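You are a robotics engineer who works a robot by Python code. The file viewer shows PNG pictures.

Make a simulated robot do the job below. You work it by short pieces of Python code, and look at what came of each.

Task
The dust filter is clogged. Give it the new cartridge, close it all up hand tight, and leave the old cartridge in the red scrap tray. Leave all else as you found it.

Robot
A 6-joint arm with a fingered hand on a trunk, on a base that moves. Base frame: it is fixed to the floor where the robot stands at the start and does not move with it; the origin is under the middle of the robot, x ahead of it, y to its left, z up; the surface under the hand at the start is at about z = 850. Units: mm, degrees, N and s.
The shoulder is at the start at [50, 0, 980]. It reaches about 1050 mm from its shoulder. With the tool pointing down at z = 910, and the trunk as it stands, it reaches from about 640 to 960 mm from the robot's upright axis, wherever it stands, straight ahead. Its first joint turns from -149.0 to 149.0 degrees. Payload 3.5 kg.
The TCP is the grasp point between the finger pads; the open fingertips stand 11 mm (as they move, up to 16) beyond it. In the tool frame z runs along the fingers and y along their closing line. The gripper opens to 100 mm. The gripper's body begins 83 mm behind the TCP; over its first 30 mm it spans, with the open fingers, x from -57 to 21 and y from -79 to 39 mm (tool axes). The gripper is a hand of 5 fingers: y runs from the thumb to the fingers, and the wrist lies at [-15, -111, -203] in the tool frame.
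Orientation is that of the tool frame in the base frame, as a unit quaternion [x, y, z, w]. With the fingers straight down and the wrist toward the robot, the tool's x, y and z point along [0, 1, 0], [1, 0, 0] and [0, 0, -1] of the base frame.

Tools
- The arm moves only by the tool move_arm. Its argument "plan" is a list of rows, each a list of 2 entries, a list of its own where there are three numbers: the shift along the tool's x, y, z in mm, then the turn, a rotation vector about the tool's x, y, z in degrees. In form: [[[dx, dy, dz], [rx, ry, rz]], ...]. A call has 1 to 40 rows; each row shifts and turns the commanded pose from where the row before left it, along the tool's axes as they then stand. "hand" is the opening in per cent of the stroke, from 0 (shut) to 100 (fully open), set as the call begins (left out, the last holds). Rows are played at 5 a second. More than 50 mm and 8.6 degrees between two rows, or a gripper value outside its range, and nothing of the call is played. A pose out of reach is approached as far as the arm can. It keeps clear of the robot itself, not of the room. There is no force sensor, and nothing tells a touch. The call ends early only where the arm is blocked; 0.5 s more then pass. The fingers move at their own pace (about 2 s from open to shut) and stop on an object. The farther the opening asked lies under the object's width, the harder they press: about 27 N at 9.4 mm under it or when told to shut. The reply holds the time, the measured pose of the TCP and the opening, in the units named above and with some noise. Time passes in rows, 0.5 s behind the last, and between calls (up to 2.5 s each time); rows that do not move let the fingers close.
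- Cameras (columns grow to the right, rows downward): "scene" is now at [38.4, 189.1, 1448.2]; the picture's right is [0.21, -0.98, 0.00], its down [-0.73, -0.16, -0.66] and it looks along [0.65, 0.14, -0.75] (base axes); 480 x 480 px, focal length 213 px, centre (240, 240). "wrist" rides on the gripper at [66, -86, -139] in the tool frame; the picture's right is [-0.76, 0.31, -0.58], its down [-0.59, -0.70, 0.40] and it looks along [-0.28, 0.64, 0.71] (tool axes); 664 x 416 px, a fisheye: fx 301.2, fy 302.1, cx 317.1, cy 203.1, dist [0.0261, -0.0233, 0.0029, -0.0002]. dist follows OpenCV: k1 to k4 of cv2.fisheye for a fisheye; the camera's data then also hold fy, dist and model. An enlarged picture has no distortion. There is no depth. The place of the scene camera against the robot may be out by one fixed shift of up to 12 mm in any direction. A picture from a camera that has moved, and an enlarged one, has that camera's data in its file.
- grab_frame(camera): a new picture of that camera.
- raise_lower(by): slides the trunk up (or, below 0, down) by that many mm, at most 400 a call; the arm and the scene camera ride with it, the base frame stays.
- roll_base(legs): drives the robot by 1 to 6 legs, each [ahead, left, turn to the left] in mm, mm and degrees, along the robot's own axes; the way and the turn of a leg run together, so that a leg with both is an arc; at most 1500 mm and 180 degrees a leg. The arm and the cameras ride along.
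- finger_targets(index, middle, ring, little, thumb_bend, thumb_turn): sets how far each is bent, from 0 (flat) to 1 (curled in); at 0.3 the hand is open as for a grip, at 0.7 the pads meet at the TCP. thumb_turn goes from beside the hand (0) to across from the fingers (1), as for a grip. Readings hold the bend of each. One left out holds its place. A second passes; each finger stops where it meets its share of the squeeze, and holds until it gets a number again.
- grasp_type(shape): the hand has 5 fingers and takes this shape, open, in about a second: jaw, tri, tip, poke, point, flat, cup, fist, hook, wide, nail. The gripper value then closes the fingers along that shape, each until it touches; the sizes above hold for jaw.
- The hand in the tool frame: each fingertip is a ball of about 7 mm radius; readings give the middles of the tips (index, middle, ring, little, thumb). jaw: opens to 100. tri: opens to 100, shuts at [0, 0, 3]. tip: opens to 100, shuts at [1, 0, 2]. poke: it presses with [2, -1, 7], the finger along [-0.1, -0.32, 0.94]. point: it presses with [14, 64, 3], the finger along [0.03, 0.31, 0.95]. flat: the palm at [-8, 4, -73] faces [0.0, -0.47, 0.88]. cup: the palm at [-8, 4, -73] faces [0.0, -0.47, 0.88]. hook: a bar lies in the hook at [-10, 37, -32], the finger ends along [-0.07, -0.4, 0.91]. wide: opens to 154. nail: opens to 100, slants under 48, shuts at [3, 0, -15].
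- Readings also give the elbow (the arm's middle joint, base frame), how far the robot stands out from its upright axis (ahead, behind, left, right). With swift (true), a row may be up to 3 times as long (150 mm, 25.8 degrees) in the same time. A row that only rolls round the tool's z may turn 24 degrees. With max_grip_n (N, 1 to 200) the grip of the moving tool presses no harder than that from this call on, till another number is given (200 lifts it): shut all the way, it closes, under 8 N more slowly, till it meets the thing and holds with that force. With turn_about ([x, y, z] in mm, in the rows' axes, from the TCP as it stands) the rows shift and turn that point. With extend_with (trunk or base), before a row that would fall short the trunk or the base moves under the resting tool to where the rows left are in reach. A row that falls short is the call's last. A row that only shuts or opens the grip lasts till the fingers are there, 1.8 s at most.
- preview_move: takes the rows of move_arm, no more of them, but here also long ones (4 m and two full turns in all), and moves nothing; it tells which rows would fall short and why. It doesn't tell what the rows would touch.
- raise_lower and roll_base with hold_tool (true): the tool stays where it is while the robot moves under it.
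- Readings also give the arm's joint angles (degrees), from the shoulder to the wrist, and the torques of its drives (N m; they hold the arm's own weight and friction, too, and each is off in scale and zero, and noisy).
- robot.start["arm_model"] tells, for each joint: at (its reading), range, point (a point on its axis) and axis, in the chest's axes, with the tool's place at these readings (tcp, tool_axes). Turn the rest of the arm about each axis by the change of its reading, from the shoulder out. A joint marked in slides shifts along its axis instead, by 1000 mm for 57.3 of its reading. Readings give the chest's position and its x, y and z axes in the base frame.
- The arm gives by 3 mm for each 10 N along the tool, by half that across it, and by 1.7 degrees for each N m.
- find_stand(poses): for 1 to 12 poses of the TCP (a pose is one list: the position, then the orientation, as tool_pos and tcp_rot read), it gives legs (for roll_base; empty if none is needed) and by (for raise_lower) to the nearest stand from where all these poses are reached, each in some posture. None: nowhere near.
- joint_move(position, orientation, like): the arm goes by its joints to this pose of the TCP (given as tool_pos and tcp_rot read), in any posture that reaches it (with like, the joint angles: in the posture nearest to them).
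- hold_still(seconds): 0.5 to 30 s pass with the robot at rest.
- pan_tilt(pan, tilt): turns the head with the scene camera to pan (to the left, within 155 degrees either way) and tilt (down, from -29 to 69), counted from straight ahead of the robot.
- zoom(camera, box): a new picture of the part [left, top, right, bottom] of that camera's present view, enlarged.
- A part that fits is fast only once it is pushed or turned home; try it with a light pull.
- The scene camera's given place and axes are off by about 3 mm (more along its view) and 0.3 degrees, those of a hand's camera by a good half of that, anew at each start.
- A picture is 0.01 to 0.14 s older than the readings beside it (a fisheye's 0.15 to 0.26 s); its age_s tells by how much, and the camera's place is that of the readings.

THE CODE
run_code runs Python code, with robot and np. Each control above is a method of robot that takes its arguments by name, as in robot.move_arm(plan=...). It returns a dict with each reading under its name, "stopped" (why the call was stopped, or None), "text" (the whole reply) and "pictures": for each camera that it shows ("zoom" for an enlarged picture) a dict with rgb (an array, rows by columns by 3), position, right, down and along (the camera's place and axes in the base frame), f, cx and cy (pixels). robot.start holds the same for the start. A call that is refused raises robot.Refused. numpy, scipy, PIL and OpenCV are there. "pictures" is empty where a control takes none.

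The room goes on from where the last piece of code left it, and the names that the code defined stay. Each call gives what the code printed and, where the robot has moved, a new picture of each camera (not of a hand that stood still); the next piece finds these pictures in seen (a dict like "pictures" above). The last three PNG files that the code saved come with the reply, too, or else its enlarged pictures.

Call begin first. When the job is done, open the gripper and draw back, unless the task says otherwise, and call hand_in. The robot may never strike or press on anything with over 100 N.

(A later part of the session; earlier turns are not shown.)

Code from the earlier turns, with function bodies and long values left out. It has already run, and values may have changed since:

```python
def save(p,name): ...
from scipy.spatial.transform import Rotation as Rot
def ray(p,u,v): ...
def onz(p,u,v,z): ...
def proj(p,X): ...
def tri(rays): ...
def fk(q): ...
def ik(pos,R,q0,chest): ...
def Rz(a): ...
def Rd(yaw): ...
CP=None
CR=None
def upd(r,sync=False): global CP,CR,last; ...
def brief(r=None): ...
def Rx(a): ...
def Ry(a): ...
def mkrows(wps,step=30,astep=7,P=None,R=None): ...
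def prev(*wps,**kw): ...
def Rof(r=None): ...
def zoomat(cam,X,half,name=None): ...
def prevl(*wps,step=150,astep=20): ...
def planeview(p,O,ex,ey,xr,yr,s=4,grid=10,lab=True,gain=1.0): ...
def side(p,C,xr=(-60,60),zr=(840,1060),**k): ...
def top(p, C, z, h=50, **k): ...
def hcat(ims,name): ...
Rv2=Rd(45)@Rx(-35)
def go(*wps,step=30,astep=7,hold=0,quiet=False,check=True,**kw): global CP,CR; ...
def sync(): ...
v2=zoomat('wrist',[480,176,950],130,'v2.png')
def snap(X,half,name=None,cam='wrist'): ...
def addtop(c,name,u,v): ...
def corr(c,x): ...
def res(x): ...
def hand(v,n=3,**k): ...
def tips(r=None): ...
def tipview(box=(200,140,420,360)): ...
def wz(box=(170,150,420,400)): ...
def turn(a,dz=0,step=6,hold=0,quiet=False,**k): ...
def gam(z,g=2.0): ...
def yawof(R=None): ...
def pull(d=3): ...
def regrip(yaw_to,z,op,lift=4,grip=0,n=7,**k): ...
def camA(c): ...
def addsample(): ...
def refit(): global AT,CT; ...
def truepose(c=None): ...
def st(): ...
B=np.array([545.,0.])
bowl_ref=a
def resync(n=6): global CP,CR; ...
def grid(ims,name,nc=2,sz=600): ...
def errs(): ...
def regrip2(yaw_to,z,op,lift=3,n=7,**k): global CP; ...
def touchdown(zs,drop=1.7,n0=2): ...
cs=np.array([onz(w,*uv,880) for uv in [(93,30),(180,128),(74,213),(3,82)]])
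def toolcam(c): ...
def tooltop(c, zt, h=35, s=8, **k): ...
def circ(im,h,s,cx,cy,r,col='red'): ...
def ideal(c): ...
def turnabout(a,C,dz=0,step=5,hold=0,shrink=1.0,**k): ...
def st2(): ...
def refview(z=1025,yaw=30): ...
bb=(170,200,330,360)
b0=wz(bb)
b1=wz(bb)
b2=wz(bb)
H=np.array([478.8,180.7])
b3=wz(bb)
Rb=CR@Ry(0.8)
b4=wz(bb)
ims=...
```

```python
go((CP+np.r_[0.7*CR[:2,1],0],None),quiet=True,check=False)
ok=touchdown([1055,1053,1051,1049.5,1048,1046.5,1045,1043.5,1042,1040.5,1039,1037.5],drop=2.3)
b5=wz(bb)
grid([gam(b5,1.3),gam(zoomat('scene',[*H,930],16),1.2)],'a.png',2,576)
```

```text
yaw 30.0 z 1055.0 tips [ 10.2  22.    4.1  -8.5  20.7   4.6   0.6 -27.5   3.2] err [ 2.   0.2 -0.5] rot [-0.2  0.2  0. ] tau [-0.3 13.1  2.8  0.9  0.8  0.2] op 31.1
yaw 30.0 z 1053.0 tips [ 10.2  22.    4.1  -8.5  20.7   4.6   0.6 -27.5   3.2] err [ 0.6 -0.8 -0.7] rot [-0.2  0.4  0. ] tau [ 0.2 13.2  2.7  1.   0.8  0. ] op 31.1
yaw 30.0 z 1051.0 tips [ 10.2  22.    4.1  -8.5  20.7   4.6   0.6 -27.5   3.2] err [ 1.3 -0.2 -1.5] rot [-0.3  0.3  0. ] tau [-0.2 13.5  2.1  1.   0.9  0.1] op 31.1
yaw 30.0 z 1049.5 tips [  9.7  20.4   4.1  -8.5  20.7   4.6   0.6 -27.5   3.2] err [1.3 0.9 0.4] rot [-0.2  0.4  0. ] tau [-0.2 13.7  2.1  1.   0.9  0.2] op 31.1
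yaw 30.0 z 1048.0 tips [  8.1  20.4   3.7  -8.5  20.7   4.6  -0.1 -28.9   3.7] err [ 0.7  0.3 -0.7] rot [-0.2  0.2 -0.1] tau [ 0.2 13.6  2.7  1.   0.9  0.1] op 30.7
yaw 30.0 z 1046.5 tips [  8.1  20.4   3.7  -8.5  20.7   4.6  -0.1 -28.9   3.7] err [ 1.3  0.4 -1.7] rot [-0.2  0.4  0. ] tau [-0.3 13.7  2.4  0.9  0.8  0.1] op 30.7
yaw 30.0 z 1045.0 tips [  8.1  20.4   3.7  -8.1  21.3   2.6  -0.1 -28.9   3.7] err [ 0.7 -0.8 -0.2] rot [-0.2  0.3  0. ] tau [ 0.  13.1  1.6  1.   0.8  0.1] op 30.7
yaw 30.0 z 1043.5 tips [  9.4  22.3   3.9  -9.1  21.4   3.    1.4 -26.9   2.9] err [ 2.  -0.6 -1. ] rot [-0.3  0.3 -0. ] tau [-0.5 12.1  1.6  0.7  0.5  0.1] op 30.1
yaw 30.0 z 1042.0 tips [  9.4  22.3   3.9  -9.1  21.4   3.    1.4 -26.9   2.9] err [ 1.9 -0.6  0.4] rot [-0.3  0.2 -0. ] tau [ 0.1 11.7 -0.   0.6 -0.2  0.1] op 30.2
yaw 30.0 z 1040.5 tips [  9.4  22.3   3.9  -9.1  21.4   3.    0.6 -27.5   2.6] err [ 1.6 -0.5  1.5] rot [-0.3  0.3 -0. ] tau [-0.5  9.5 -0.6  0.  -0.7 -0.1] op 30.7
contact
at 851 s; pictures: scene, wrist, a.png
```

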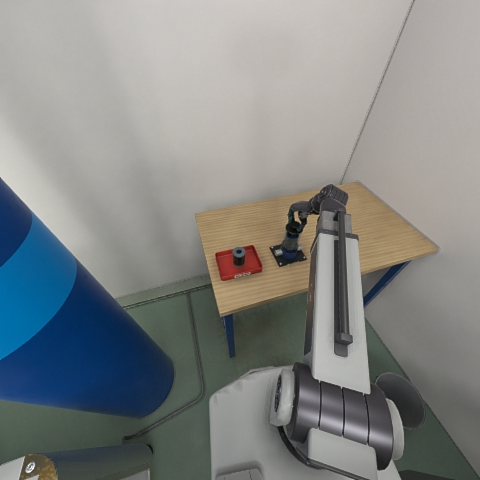

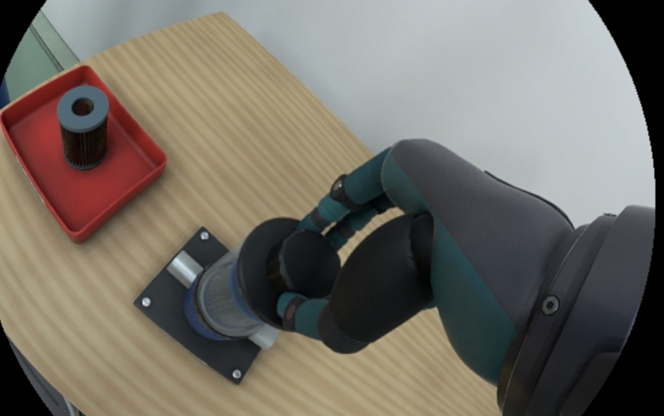

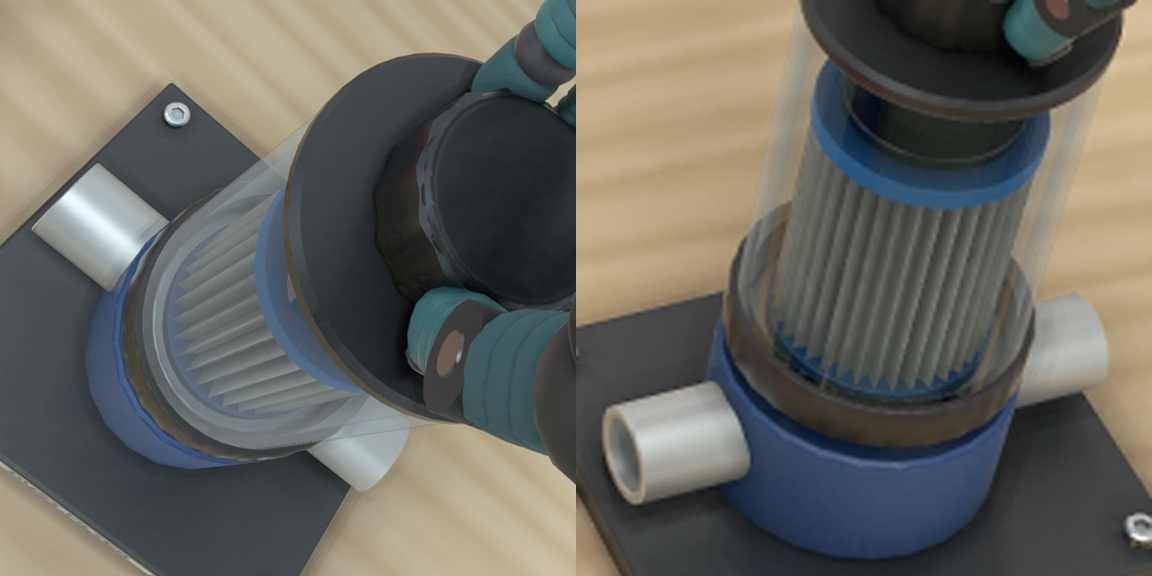

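```python
go((CP+[0,0,0.7],None),quiet=True,check=False)
C=np.array([478.4,181.0]); ims=[]
kb2=(245,205,355,315)
for i in range(4):
    turnabout(-35,C,dz=-0.3,step=4,hold=2,shrink=0.9); st()
    ims.append(gam(wz(kb2),1.9))
P=CP.copy()
go((P+[0,0,6],None),step=1.5,hold=2,quiet=True,check=False); st()
go((P+[0,0,1.5],None),step=1.5,hold=1,quiet=True,check=False); st()
grid(ims,'a.png',4,420)
```

```text
yaw -5.0 z 1040.9 tips [  9.4  22.3   3.9  -9.1  21.4   3.    1.2 -26.6   3. ] err [ 1.  -0.1 -0.3] rot [-0.1  0.1  0.1] tau [ 0.1 10.4 -0.4  0.   0.2  0.1] op 31.1
yaw -40.0 z 1040.6 tips [  9.4  22.3   3.9  -9.1  21.4   3.    0.  -27.4   3.2] err [ 2.5 -0.5  1. ] rot [-0.4  0.2  0. ] tau [-0.8 10.8  1.9 -0.1  0.5 -0. ] op 31.3
yaw -75.0 z 1040.3 tips [  9.4  22.3   3.9  -9.1  21.4   3.    0.  -27.4   3.2] err [ 0.3 -1.4  0.6] rot [-0.4  0.2 -0.1] tau [-2.1 11.9  2.4 -0.   0.4  0.1] op 31.3
yaw -110.0 z 1040.0 tips [  9.4  22.3   3.9  -9.1  21.4   3.    1.6 -27.1   2.7] err [-0.1  0.3  0.9] rot [-0.3  0.5 -0.2] tau [-1.8 14.3  5.3 -0.3  0.8  0.2] op 31.6
yaw -110.0 z 1046.0 tips [  9.4  22.3   3.9  -8.7  22.2   4.1   1.6 -27.1   2.7] err [ 0.6  0.4 -3.9] rot [-0.   0.3 -0.2] tau [-2.3 19.3  7.  -1.6  0.8  0.3] op 31.5
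yaw -110.0 z 1041.5 tips [  9.4  22.3   3.9  -8.7  22.2   4.1   1.6 -27.1   2.7] err [0.5 0.4 0.1] rot [-0.1  0.2 -0.2] tau [-2.1 15.   4.7 -0.2  0.7  0.2] op 31.6
at 863 s; pictures: scene, wrist, a.png
```

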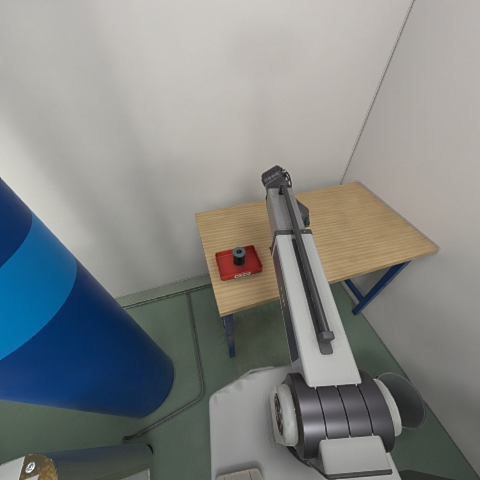

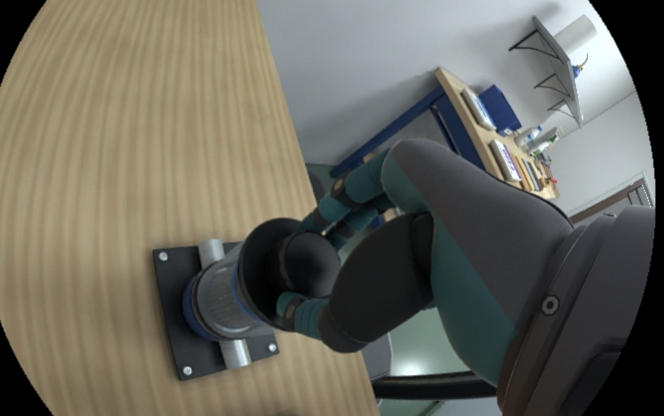

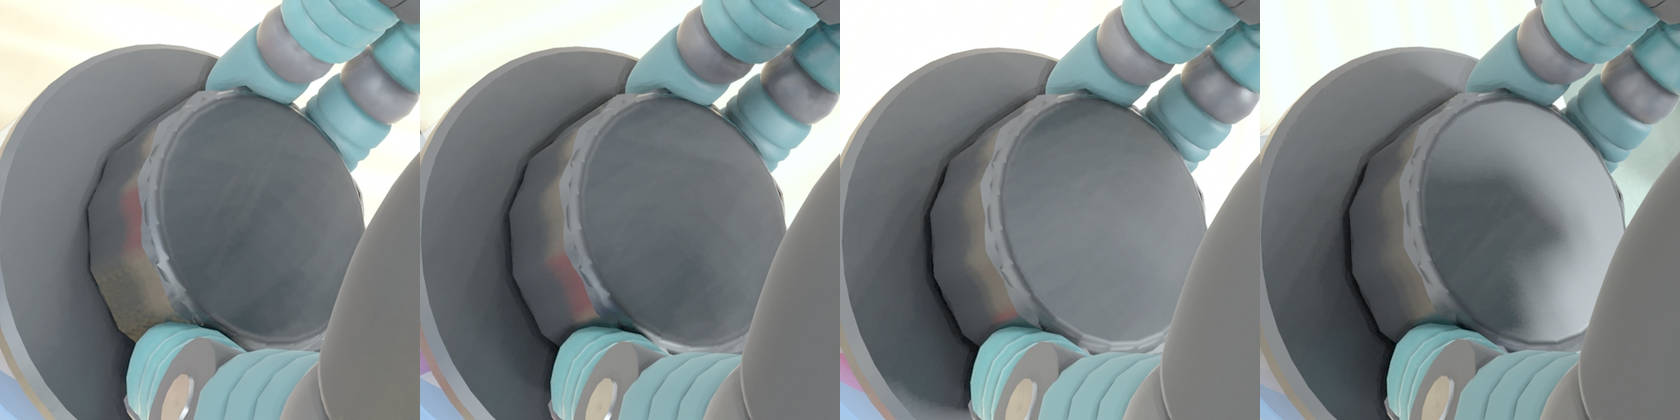

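```python
H=np.array([478.2,181.0]); totb=140; zb=1041.3; ims=[]
for k in range(3):
    regrip2(58,zb,62,max_grip_n=22)
    for i in range(4):
        turn(-42.5,dz=-0.36,step=5,hold=2,quiet=True); st2(); totb+=42.5
        ims.append(gam(wz(kb2),1.9))
    zb-=1.4; print('tot',totb)
grid(ims,'a.png',4,400)
```

```text
drift [ 1.6 -0.7  0.5]
yaw 58.0 z 1041.3 tips [  8.9  24.8   4.4  -9.4  24.2   3.7   0.7 -25.1   3. ] err [ 1.1 -1.9 -1.2] rot [-0.4  0.3 -0.2] tau [-0.2 13.6  2.2  1.2  0.3  0.1] op 32.0
yaw 15 tw 0.8 rz -0.08 -0.13 T [-0.75, 13.44, 3.7, 1.0, 1.95, 0.09] err [ 1.3 -1.5 -1.4] op 32.1
yaw -27 tw -0.4 rz 0.04 0.03 T [-0.99, 14.36, 5.9, -0.3, 2.29, 0.23] err [ 0.5 -0.8 -0.1] op 31.2
yaw -70 tw -0.4 rz 0.11 0.01 T [0.37, 15.72, 5.9, -1.67, 1.65, 0.28] err [ 0.9  0.1 -0.3] op 30.6
yaw -112 tw 0.3 rz 0.23 0.21 T [0.26, 16.28, 6.11, -1.54, 0.9, 0.39] err [ 0.9 -0.5 -0.1] op 30.3
tot 310.0
drift [ 1.4 -0.9  1.2]
yaw 58.0 z 1039.9 tips [  9.9  24.    3.5 -10.1  23.8   3.6  -0.7 -24.9   2.7] err [ 0.8 -1.4  0.7] rot [ 0.2  0.1 -0. ] tau [ 1.1 12.8  0.3  0.3 -0.1  0.1] op 29.6
yaw 15 tw 1.5 rz -0.19 -0.06 T [-1.32, 13.82, 2.01, 1.39, 1.02, 0.22] err [-0.2 -0.7  0.2] op 30.1
yaw -27 tw -0.1 rz 0.24 0.18 T [-1.46, 13.55, 3.29, 0.03, 1.68, 0.23] err [ 0.7 -0.6  0.7] op 28.8
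yaw -70 tw 0.7 rz 0.01 -0.11 T [-1.58, 15.18, 3.92, -0.82, 0.95, 0.26] err [ 1.  -0.3  0.5] op 29.3
yaw -112 tw -0.6 rz 0.12 0.21 T [-0.93, 17.21, 4.22, -1.08, 0.07, 0.16] err [ 1.7 -0.1  1.8] op 29.0
tot 480.0
drift [ 1.7 -1.1  2. ]
yaw 58.0 z 1038.5 tips [  7.8  25.4   3.6  -8.1  23.9   4.7   0.5 -24.2   3. ] err [ 1.1 -1.4 -1.1] rot [-0.2  0.3 -0.1] tau [-2.1 13.   1.5  1.7  0.2  0.2] op 31.2
yaw 15 tw -1.2 rz 0.14 0.03 T [-2.23, 13.5, 4.55, 1.65, 1.97, 0.3] err [ 0.7 -0.8 -0.3] op 30.4
yaw -27 tw -1.8 rz 0.14 0.34 T [-1.16, 14.03, 8.09, -0.2, 3.08, 0.38] err [-0.9 -0.1 -1. ] op 30.8
yaw -70 tw -0.2 rz 0.01 0.01 T [-0.54, 15.57, 7.74, -1.63, 2.37, 0.45] err [-1.3 -0.3 -0.9] op 30.9
yaw -112 tw 1.5 rz 0.31 0.32 T [2.02, 16.13, 5.36, -2.59, 0.97, 0.46] err [-0.1  1.4 -0.5] op 29.9
tot 650.0
at 930 s; pictures: scene, wrist, a.png
```

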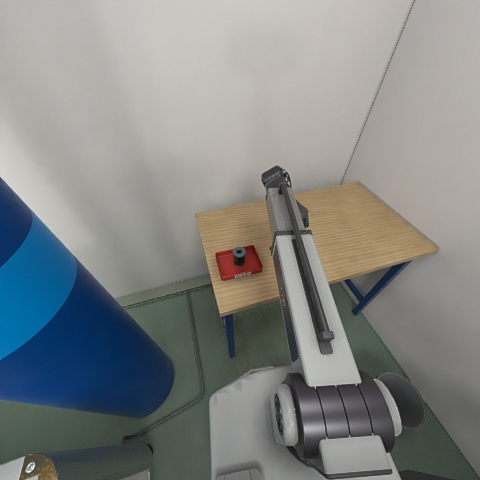

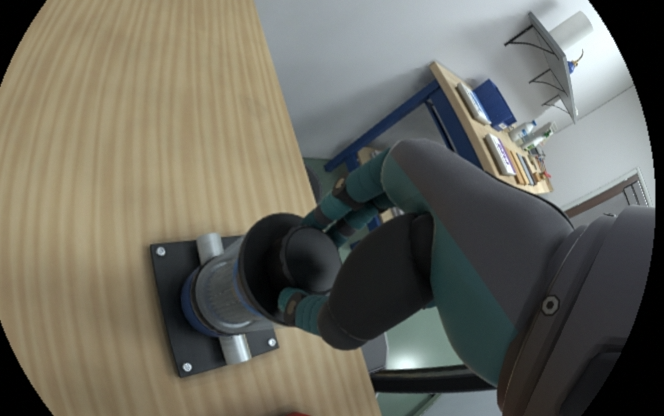

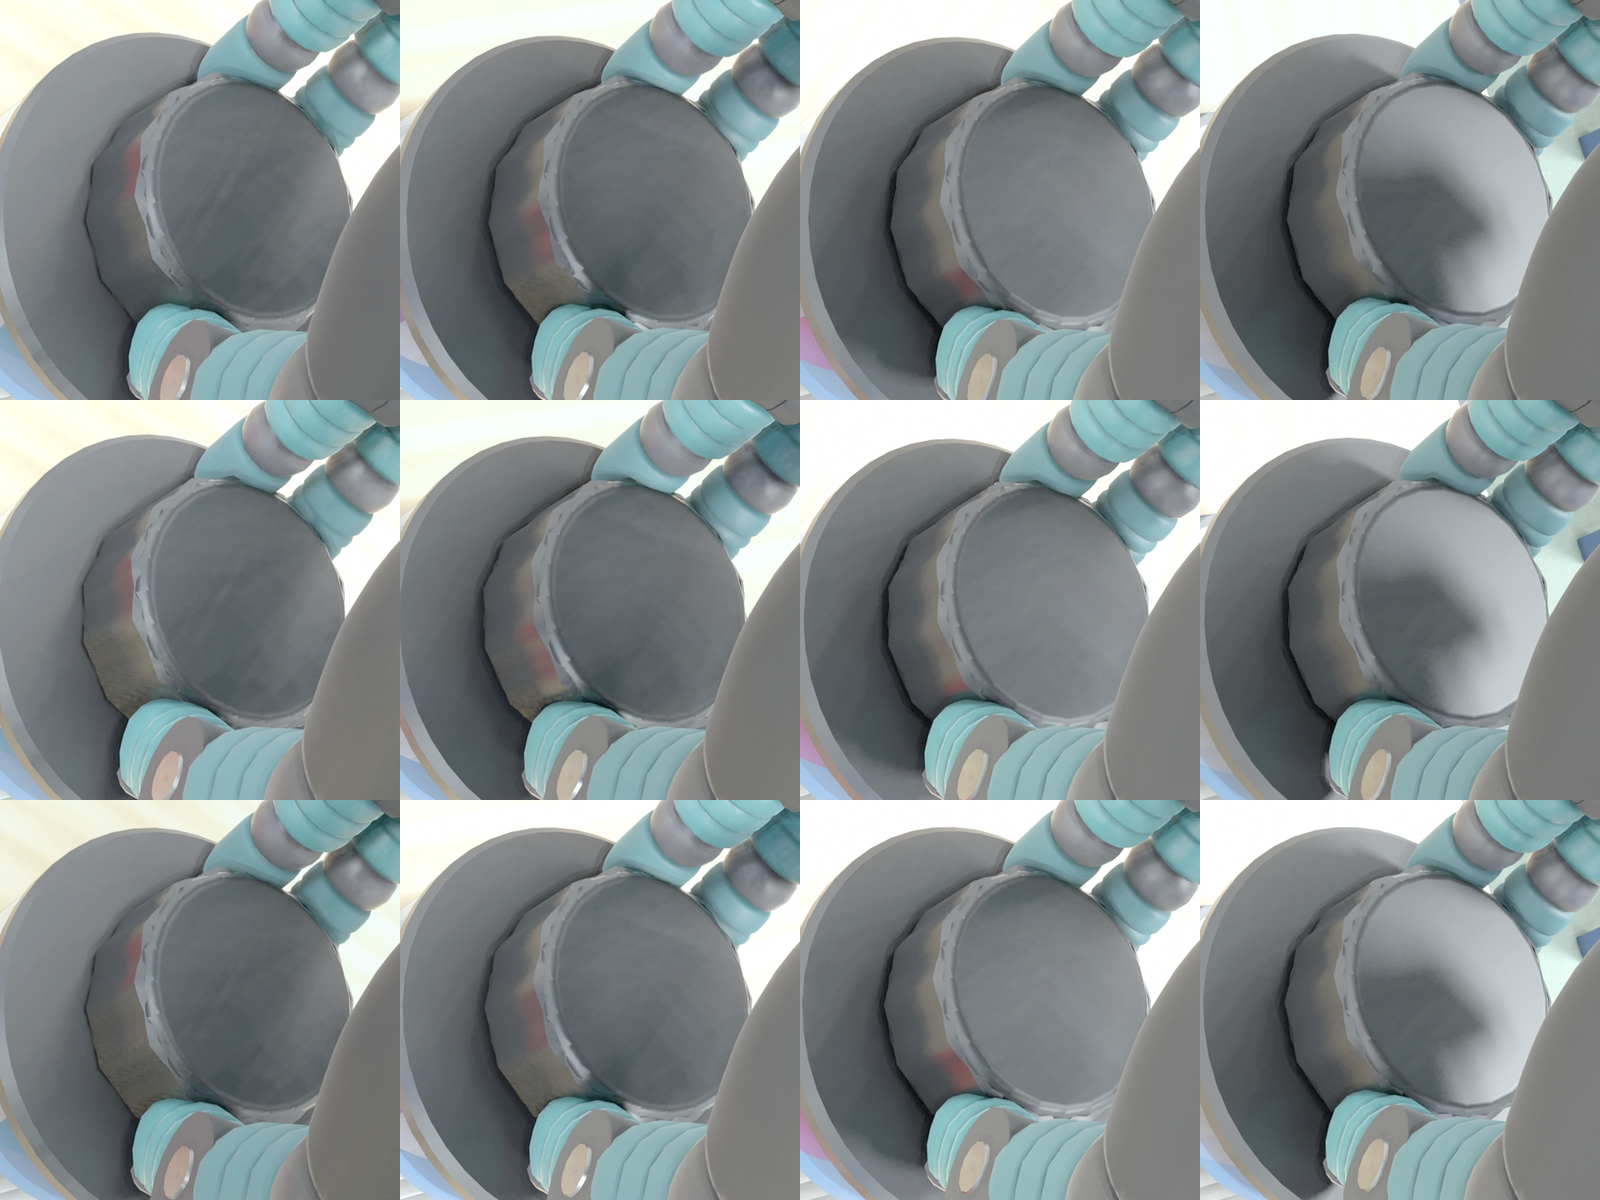

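```python
H=np.array([477.5,182.0])
regrip2(58,1037.6,62,max_grip_n=200)
ims=[]
for i in range(16):
    turn(-10,dz=-0.09,step=3.5,hold=2,quiet=True); st2(); totb+=10
    ims.append(tooltop(wz(kb2),13,h=32,s=6,gain=2.0))
    rz=Rot.from_matrix(Rof()@CR.T).as_rotvec(degrees=True)[2]
    if rz>1.0 or np.linalg.norm(errs()[:2]-[1.4,-1])>4: break
grid(ims,'a.png',4,384); print(totb)
```

```text
drift [ 1.5 -0.5  0.9]
yaw 58.0 z 1037.6 tips [  7.8  22.1   4.2  -9.   21.7   4.7  -0.3 -25.9   3. ] err [ 1.   1.8 -0.7] rot [-0.1  0.2 -0.1] tau [ 1.2 13.2  1.6  0.3  0.1  0. ] op 27.8
yaw 48 tw 0.7 rz 0.10 0.06 T [1.81, 12.3, 0.32, 0.1, 0.22, 0.07] err [ 2.7 -0.9 -1.1] op 27.8
yaw 38 tw 0.7 rz 0.29 0.30 T [2.45, 12.47, 0.91, -0.25, 0.51, -0.04] err [ 2.5 -0.9  0.9] op 27.8
yaw 28 tw 1.0 rz -0.04 -0.01 T [2.49, 12.38, 0.66, -0.32, 0.75, -0.09] err [ 2.1 -0.6  0.4] op 28.0
yaw 18 tw 1.0 rz -0.20 -0.27 T [2.1, 12.78, 0.61, -0.4, 0.75, -0.01] err [ 1.6 -1.1 -0.1] op 28.0
yaw 8 tw 1.0 rz 0.02 0.19 T [1.82, 12.37, -0.12, -0.59, 0.53, 0.03] err [ 3.3 -0.6  0. ] op 28.0
yaw -2 tw -1.8 rz 0.27 0.22 T [2.33, 11.89, 1.01, -0.87, 0.66, 0.07] err [2.9 0.5 0.2] op 27.5
yaw -12 tw -1.9 rz 0.51 0.55 T [1.61, 11.98, 0.27, -0.96, 0.55, 0.14] err [2.6 0.4 0.9] op 27.7
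yaw -22 tw -1.9 rz 0.71 0.65 T [1.67, 12.28, -0.2, -1.08, 0.18, 0.33] err [2.5 0.3 0. ] op 27.5
yaw -32 tw -3.0 rz 1.23 1.23 T [3.64, 11.74, -3.57, -1.73, -1.47, 0.47] err [3.5 1.5 0.6] op 27.0
740.0
at 953 s; pictures: scene, wrist, a.png
```

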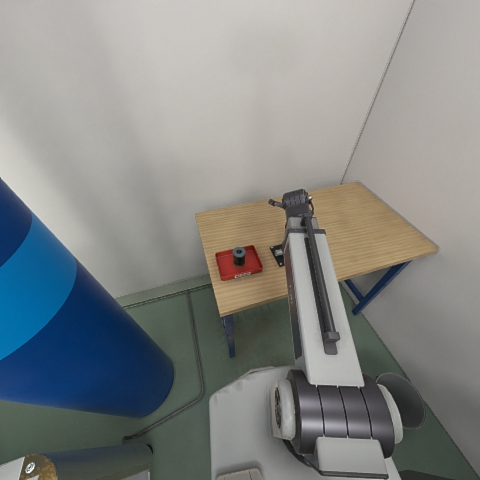

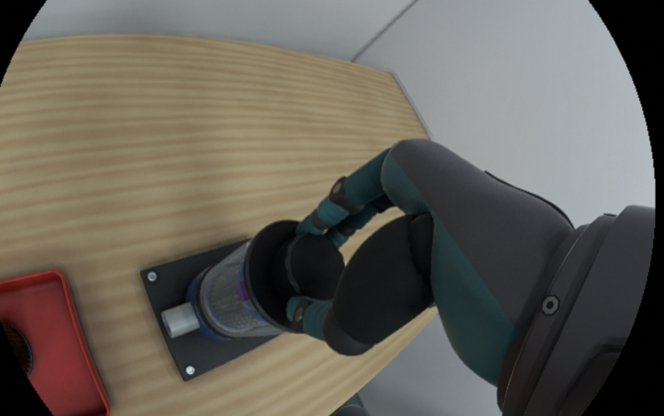

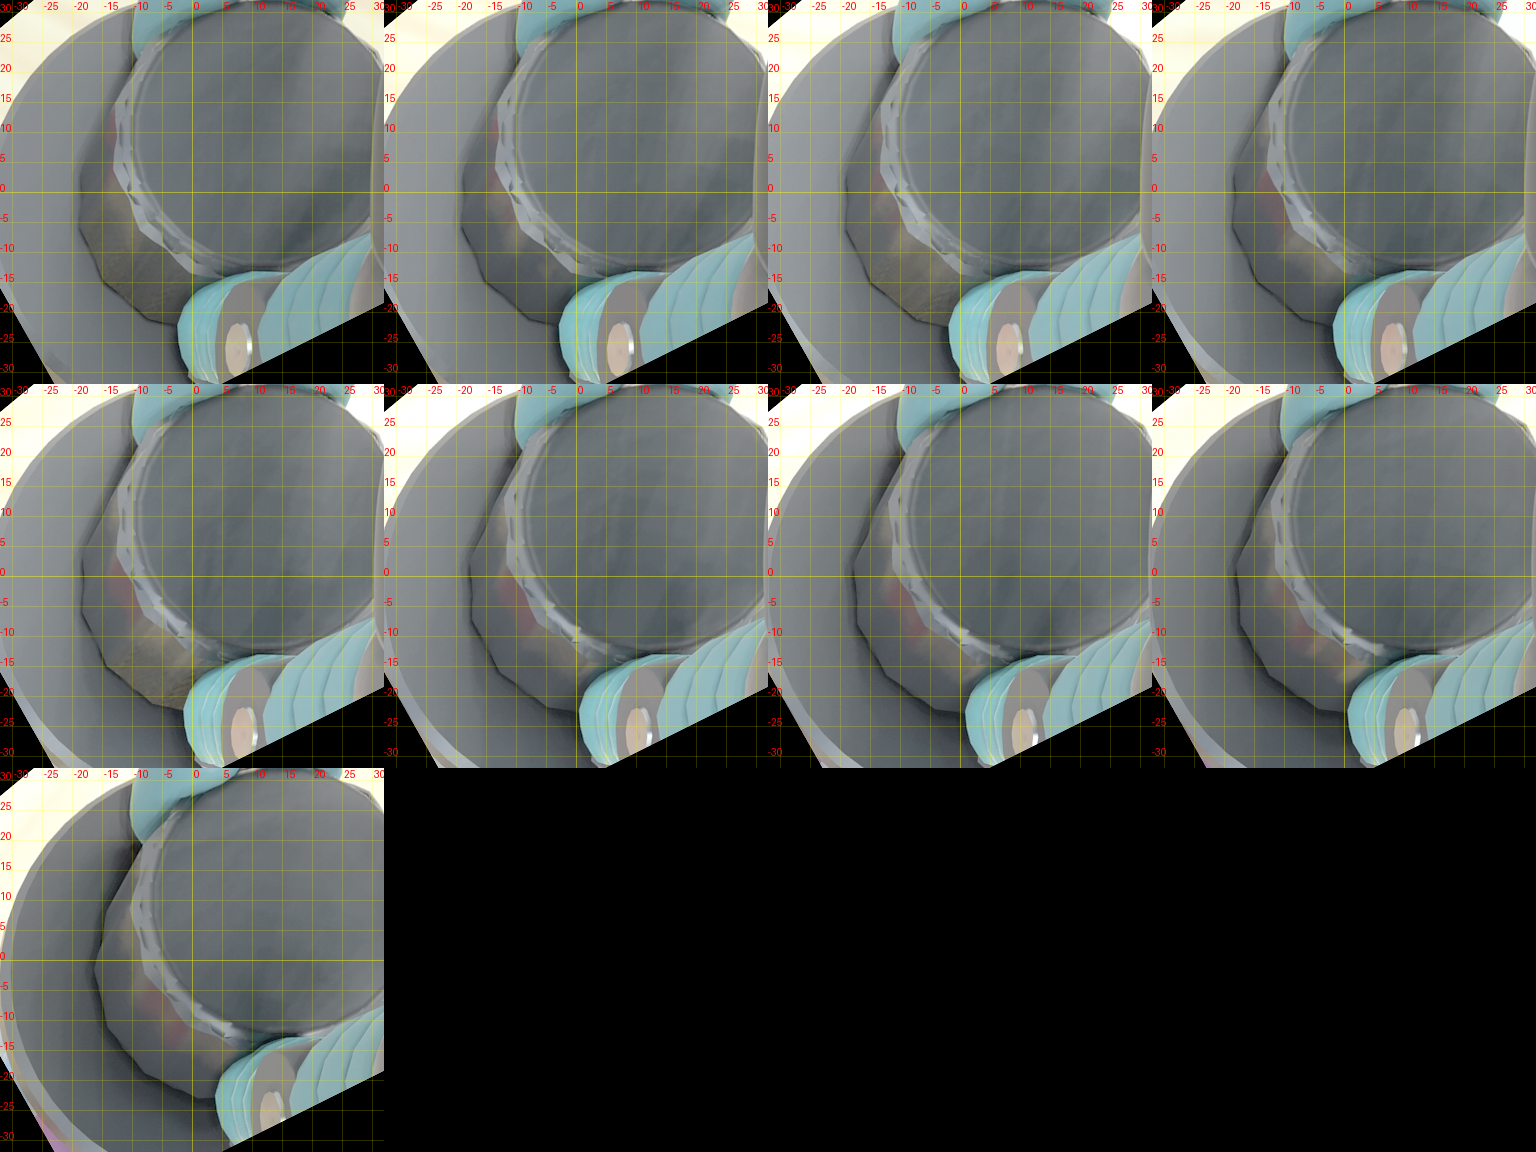

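```python
hand(62,6)
go(([*H,1046],None),quiet=True,check=False)
turn(30-yawof(),step=8,quiet=True)
r0=refview(z=1060); st()
go(([*H,1037.2],None),step=8,hold=1,quiet=True,check=False)
hand(0,8); st2()
for i in range(4):
    turn(-4.5,step=2.25,hold=2,quiet=True); st2()
    rz=Rot.from_matrix(Rof()@CR.T).as_rotvec(degrees=True)[2]
    if rz>1.15 or np.linalg.norm(errs()[:2]-[1.4,-1])>4: break
hand(62,7)
go((CP+[0,0,10],None),quiet=True,check=False)
r1=refview(z=1060); st()
hcat([tooltop(q,15.5,h=28,s=10,gain=1.9) for q in (r0,r1)],'b.png')
```

```text
yaw 30.0 z 1060.0 tips [  9.1  38.4   4.7  -8.2  38.3   3.6  -0.1 -38.7   3.3] err [ 1.1 -0.8  1. ] rot [0.  0.4 0.1] tau [ 0.2 12.4  2.7  0.8  0.7  0.1] op 63.0
yaw 30 tw -1.1 rz 0.09 0.10 T [0.3, 12.54, 3.37, 0.78, 1.23, 0.12] err [0.  0.4 1.3] op 29.5
yaw 25 tw -2.8 rz 0.26 0.23 T [1.34, 13.49, 4.39, 0.13, 2.35, 0.14] err [ 0.5 -0.   1.9] op 28.9
yaw 21 tw -4.2 rz 0.70 0.76 T [1.79, 13.71, 4.79, 0.24, 1.97, 0.27] err [1.3 0.6 1.1] op 28.6
yaw 16 tw -6.2 rz 1.25 1.16 T [3.03, 13.36, 3.71, -0.37, 1.72, 0.56] err [1.2 0.8 0. ] op 28.0
yaw 30.0 z 1060.0 tips [  8.9  37.    4.6  -9.1  37.5   4.   -0.1 -39.2   3. ] err [ 1.2 -1.3  0.3] rot [-0.2  0.2 -0.1] tau [-0.3 12.1  2.8  0.7  0.7  0.1] op 63.8
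at 972 s; pictures: scene, wrist, b.png
```

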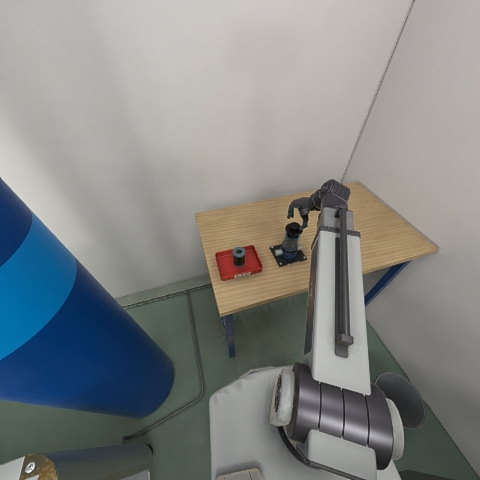

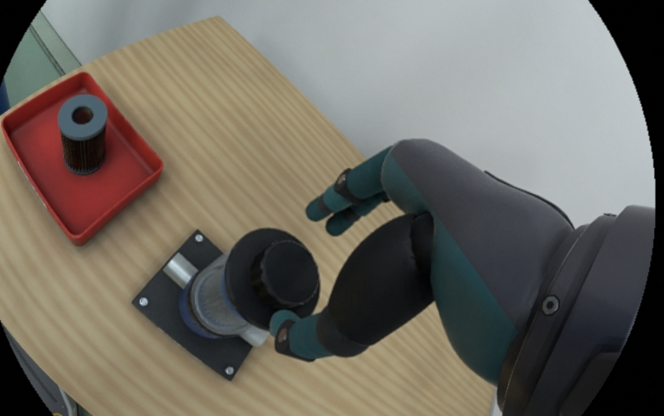

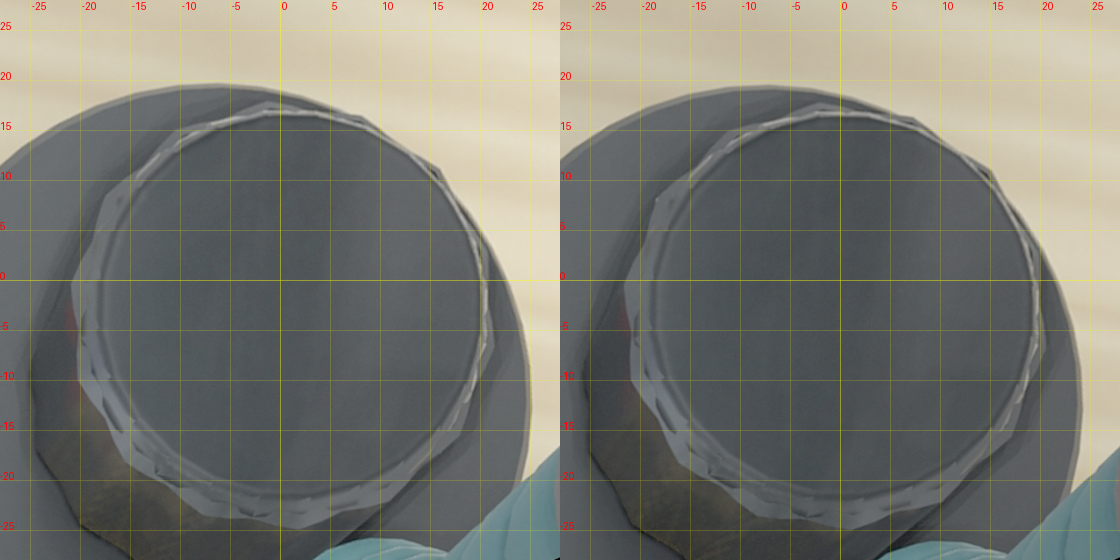

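```python
go((CP+[0,0,60],None),step=15,quiet=True)
hand(100,2)
go(([580,60,1130],Rd(40)@Rx(-15)),([570,40,1100],Rv2),([540,40,965],Rv2),step=20,astep=5,hold=4,quiet=True); st()
v3=zoomat('wrist',[480,176,950],130)
hcat([side(v2,[479,180],gain=1.5),side(v3,[479,180],gain=1.5)],'sides.png')
go(([560,20,1120],None),step=20,quiet=True)
go(([540,-40,1170],Rd(10)),step=20,astep=5,hold=3,quiet=True); st()
f=zoomat('scene',[450,280,880],60,'f.png')
print('tray now',[onz(seen['wrist'],*uv,880) for uv in [(83,72),(163,165),(80,245),(2,117)]],'before',cs)
```

```text
yaw 45.0 z 965.0 tips [  8.8  55.1   0.4  -8.3  57.2   3.8   0.5 -58.2   2.6] err [ 0.6 -1.9  0.8] rot [-0.2  0.5 -0.2] tau [-0.7 14.6 -4.4  1.5 -0.1  0.1] op 99.4
yaw 10.0 z 1170.0 tips [  8.8  55.1   0.4  -8.3  57.2   3.8   0.5 -58.2   2.6] err [ 3.1 -0.7  1.4] rot [-0.2  0.4 -0.4] tau [-0.3 14.6  5.7  0.8  0.9  0.1] op 99.4
tray now [array([430.4, 523.2, 880. ]), array([495.3, 349.3, 880. ]), array([370.9, 294.6, 880. ]), array([307.6, 483.7, 880. ])] before [[435.4 520.7 880. ]
 [498.9 349.7 880. ]
 [373.6 297.9 880. ]
 [319.9 465.3 880. ]]
at 984 s; pictures: scene, wrist, sides.png, f.png
```

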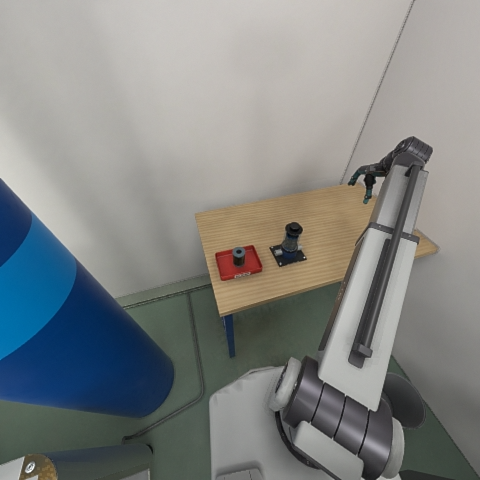

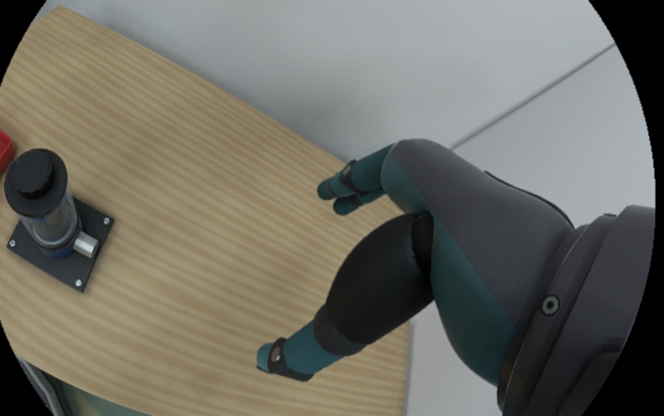

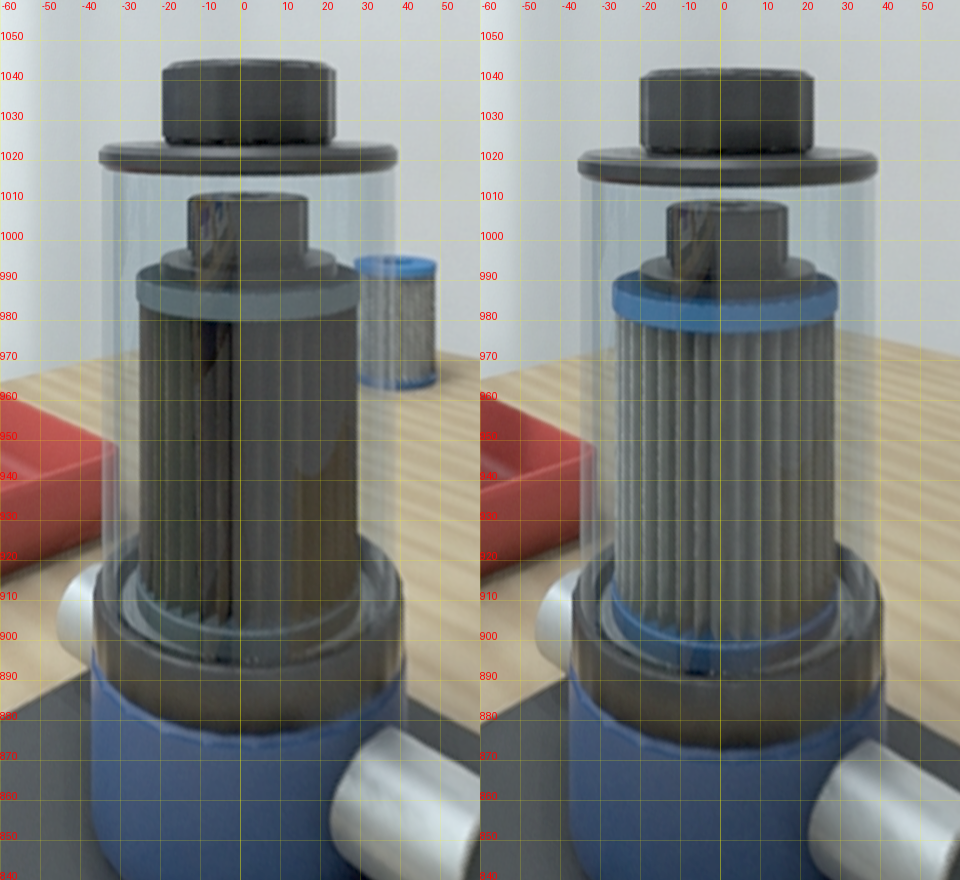

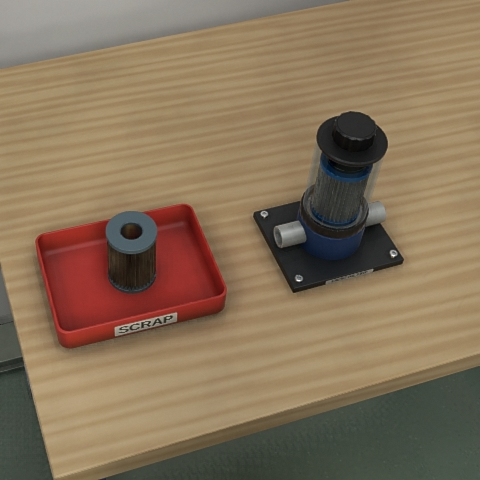

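Request:
hand_in()

```text
Handed in.
```

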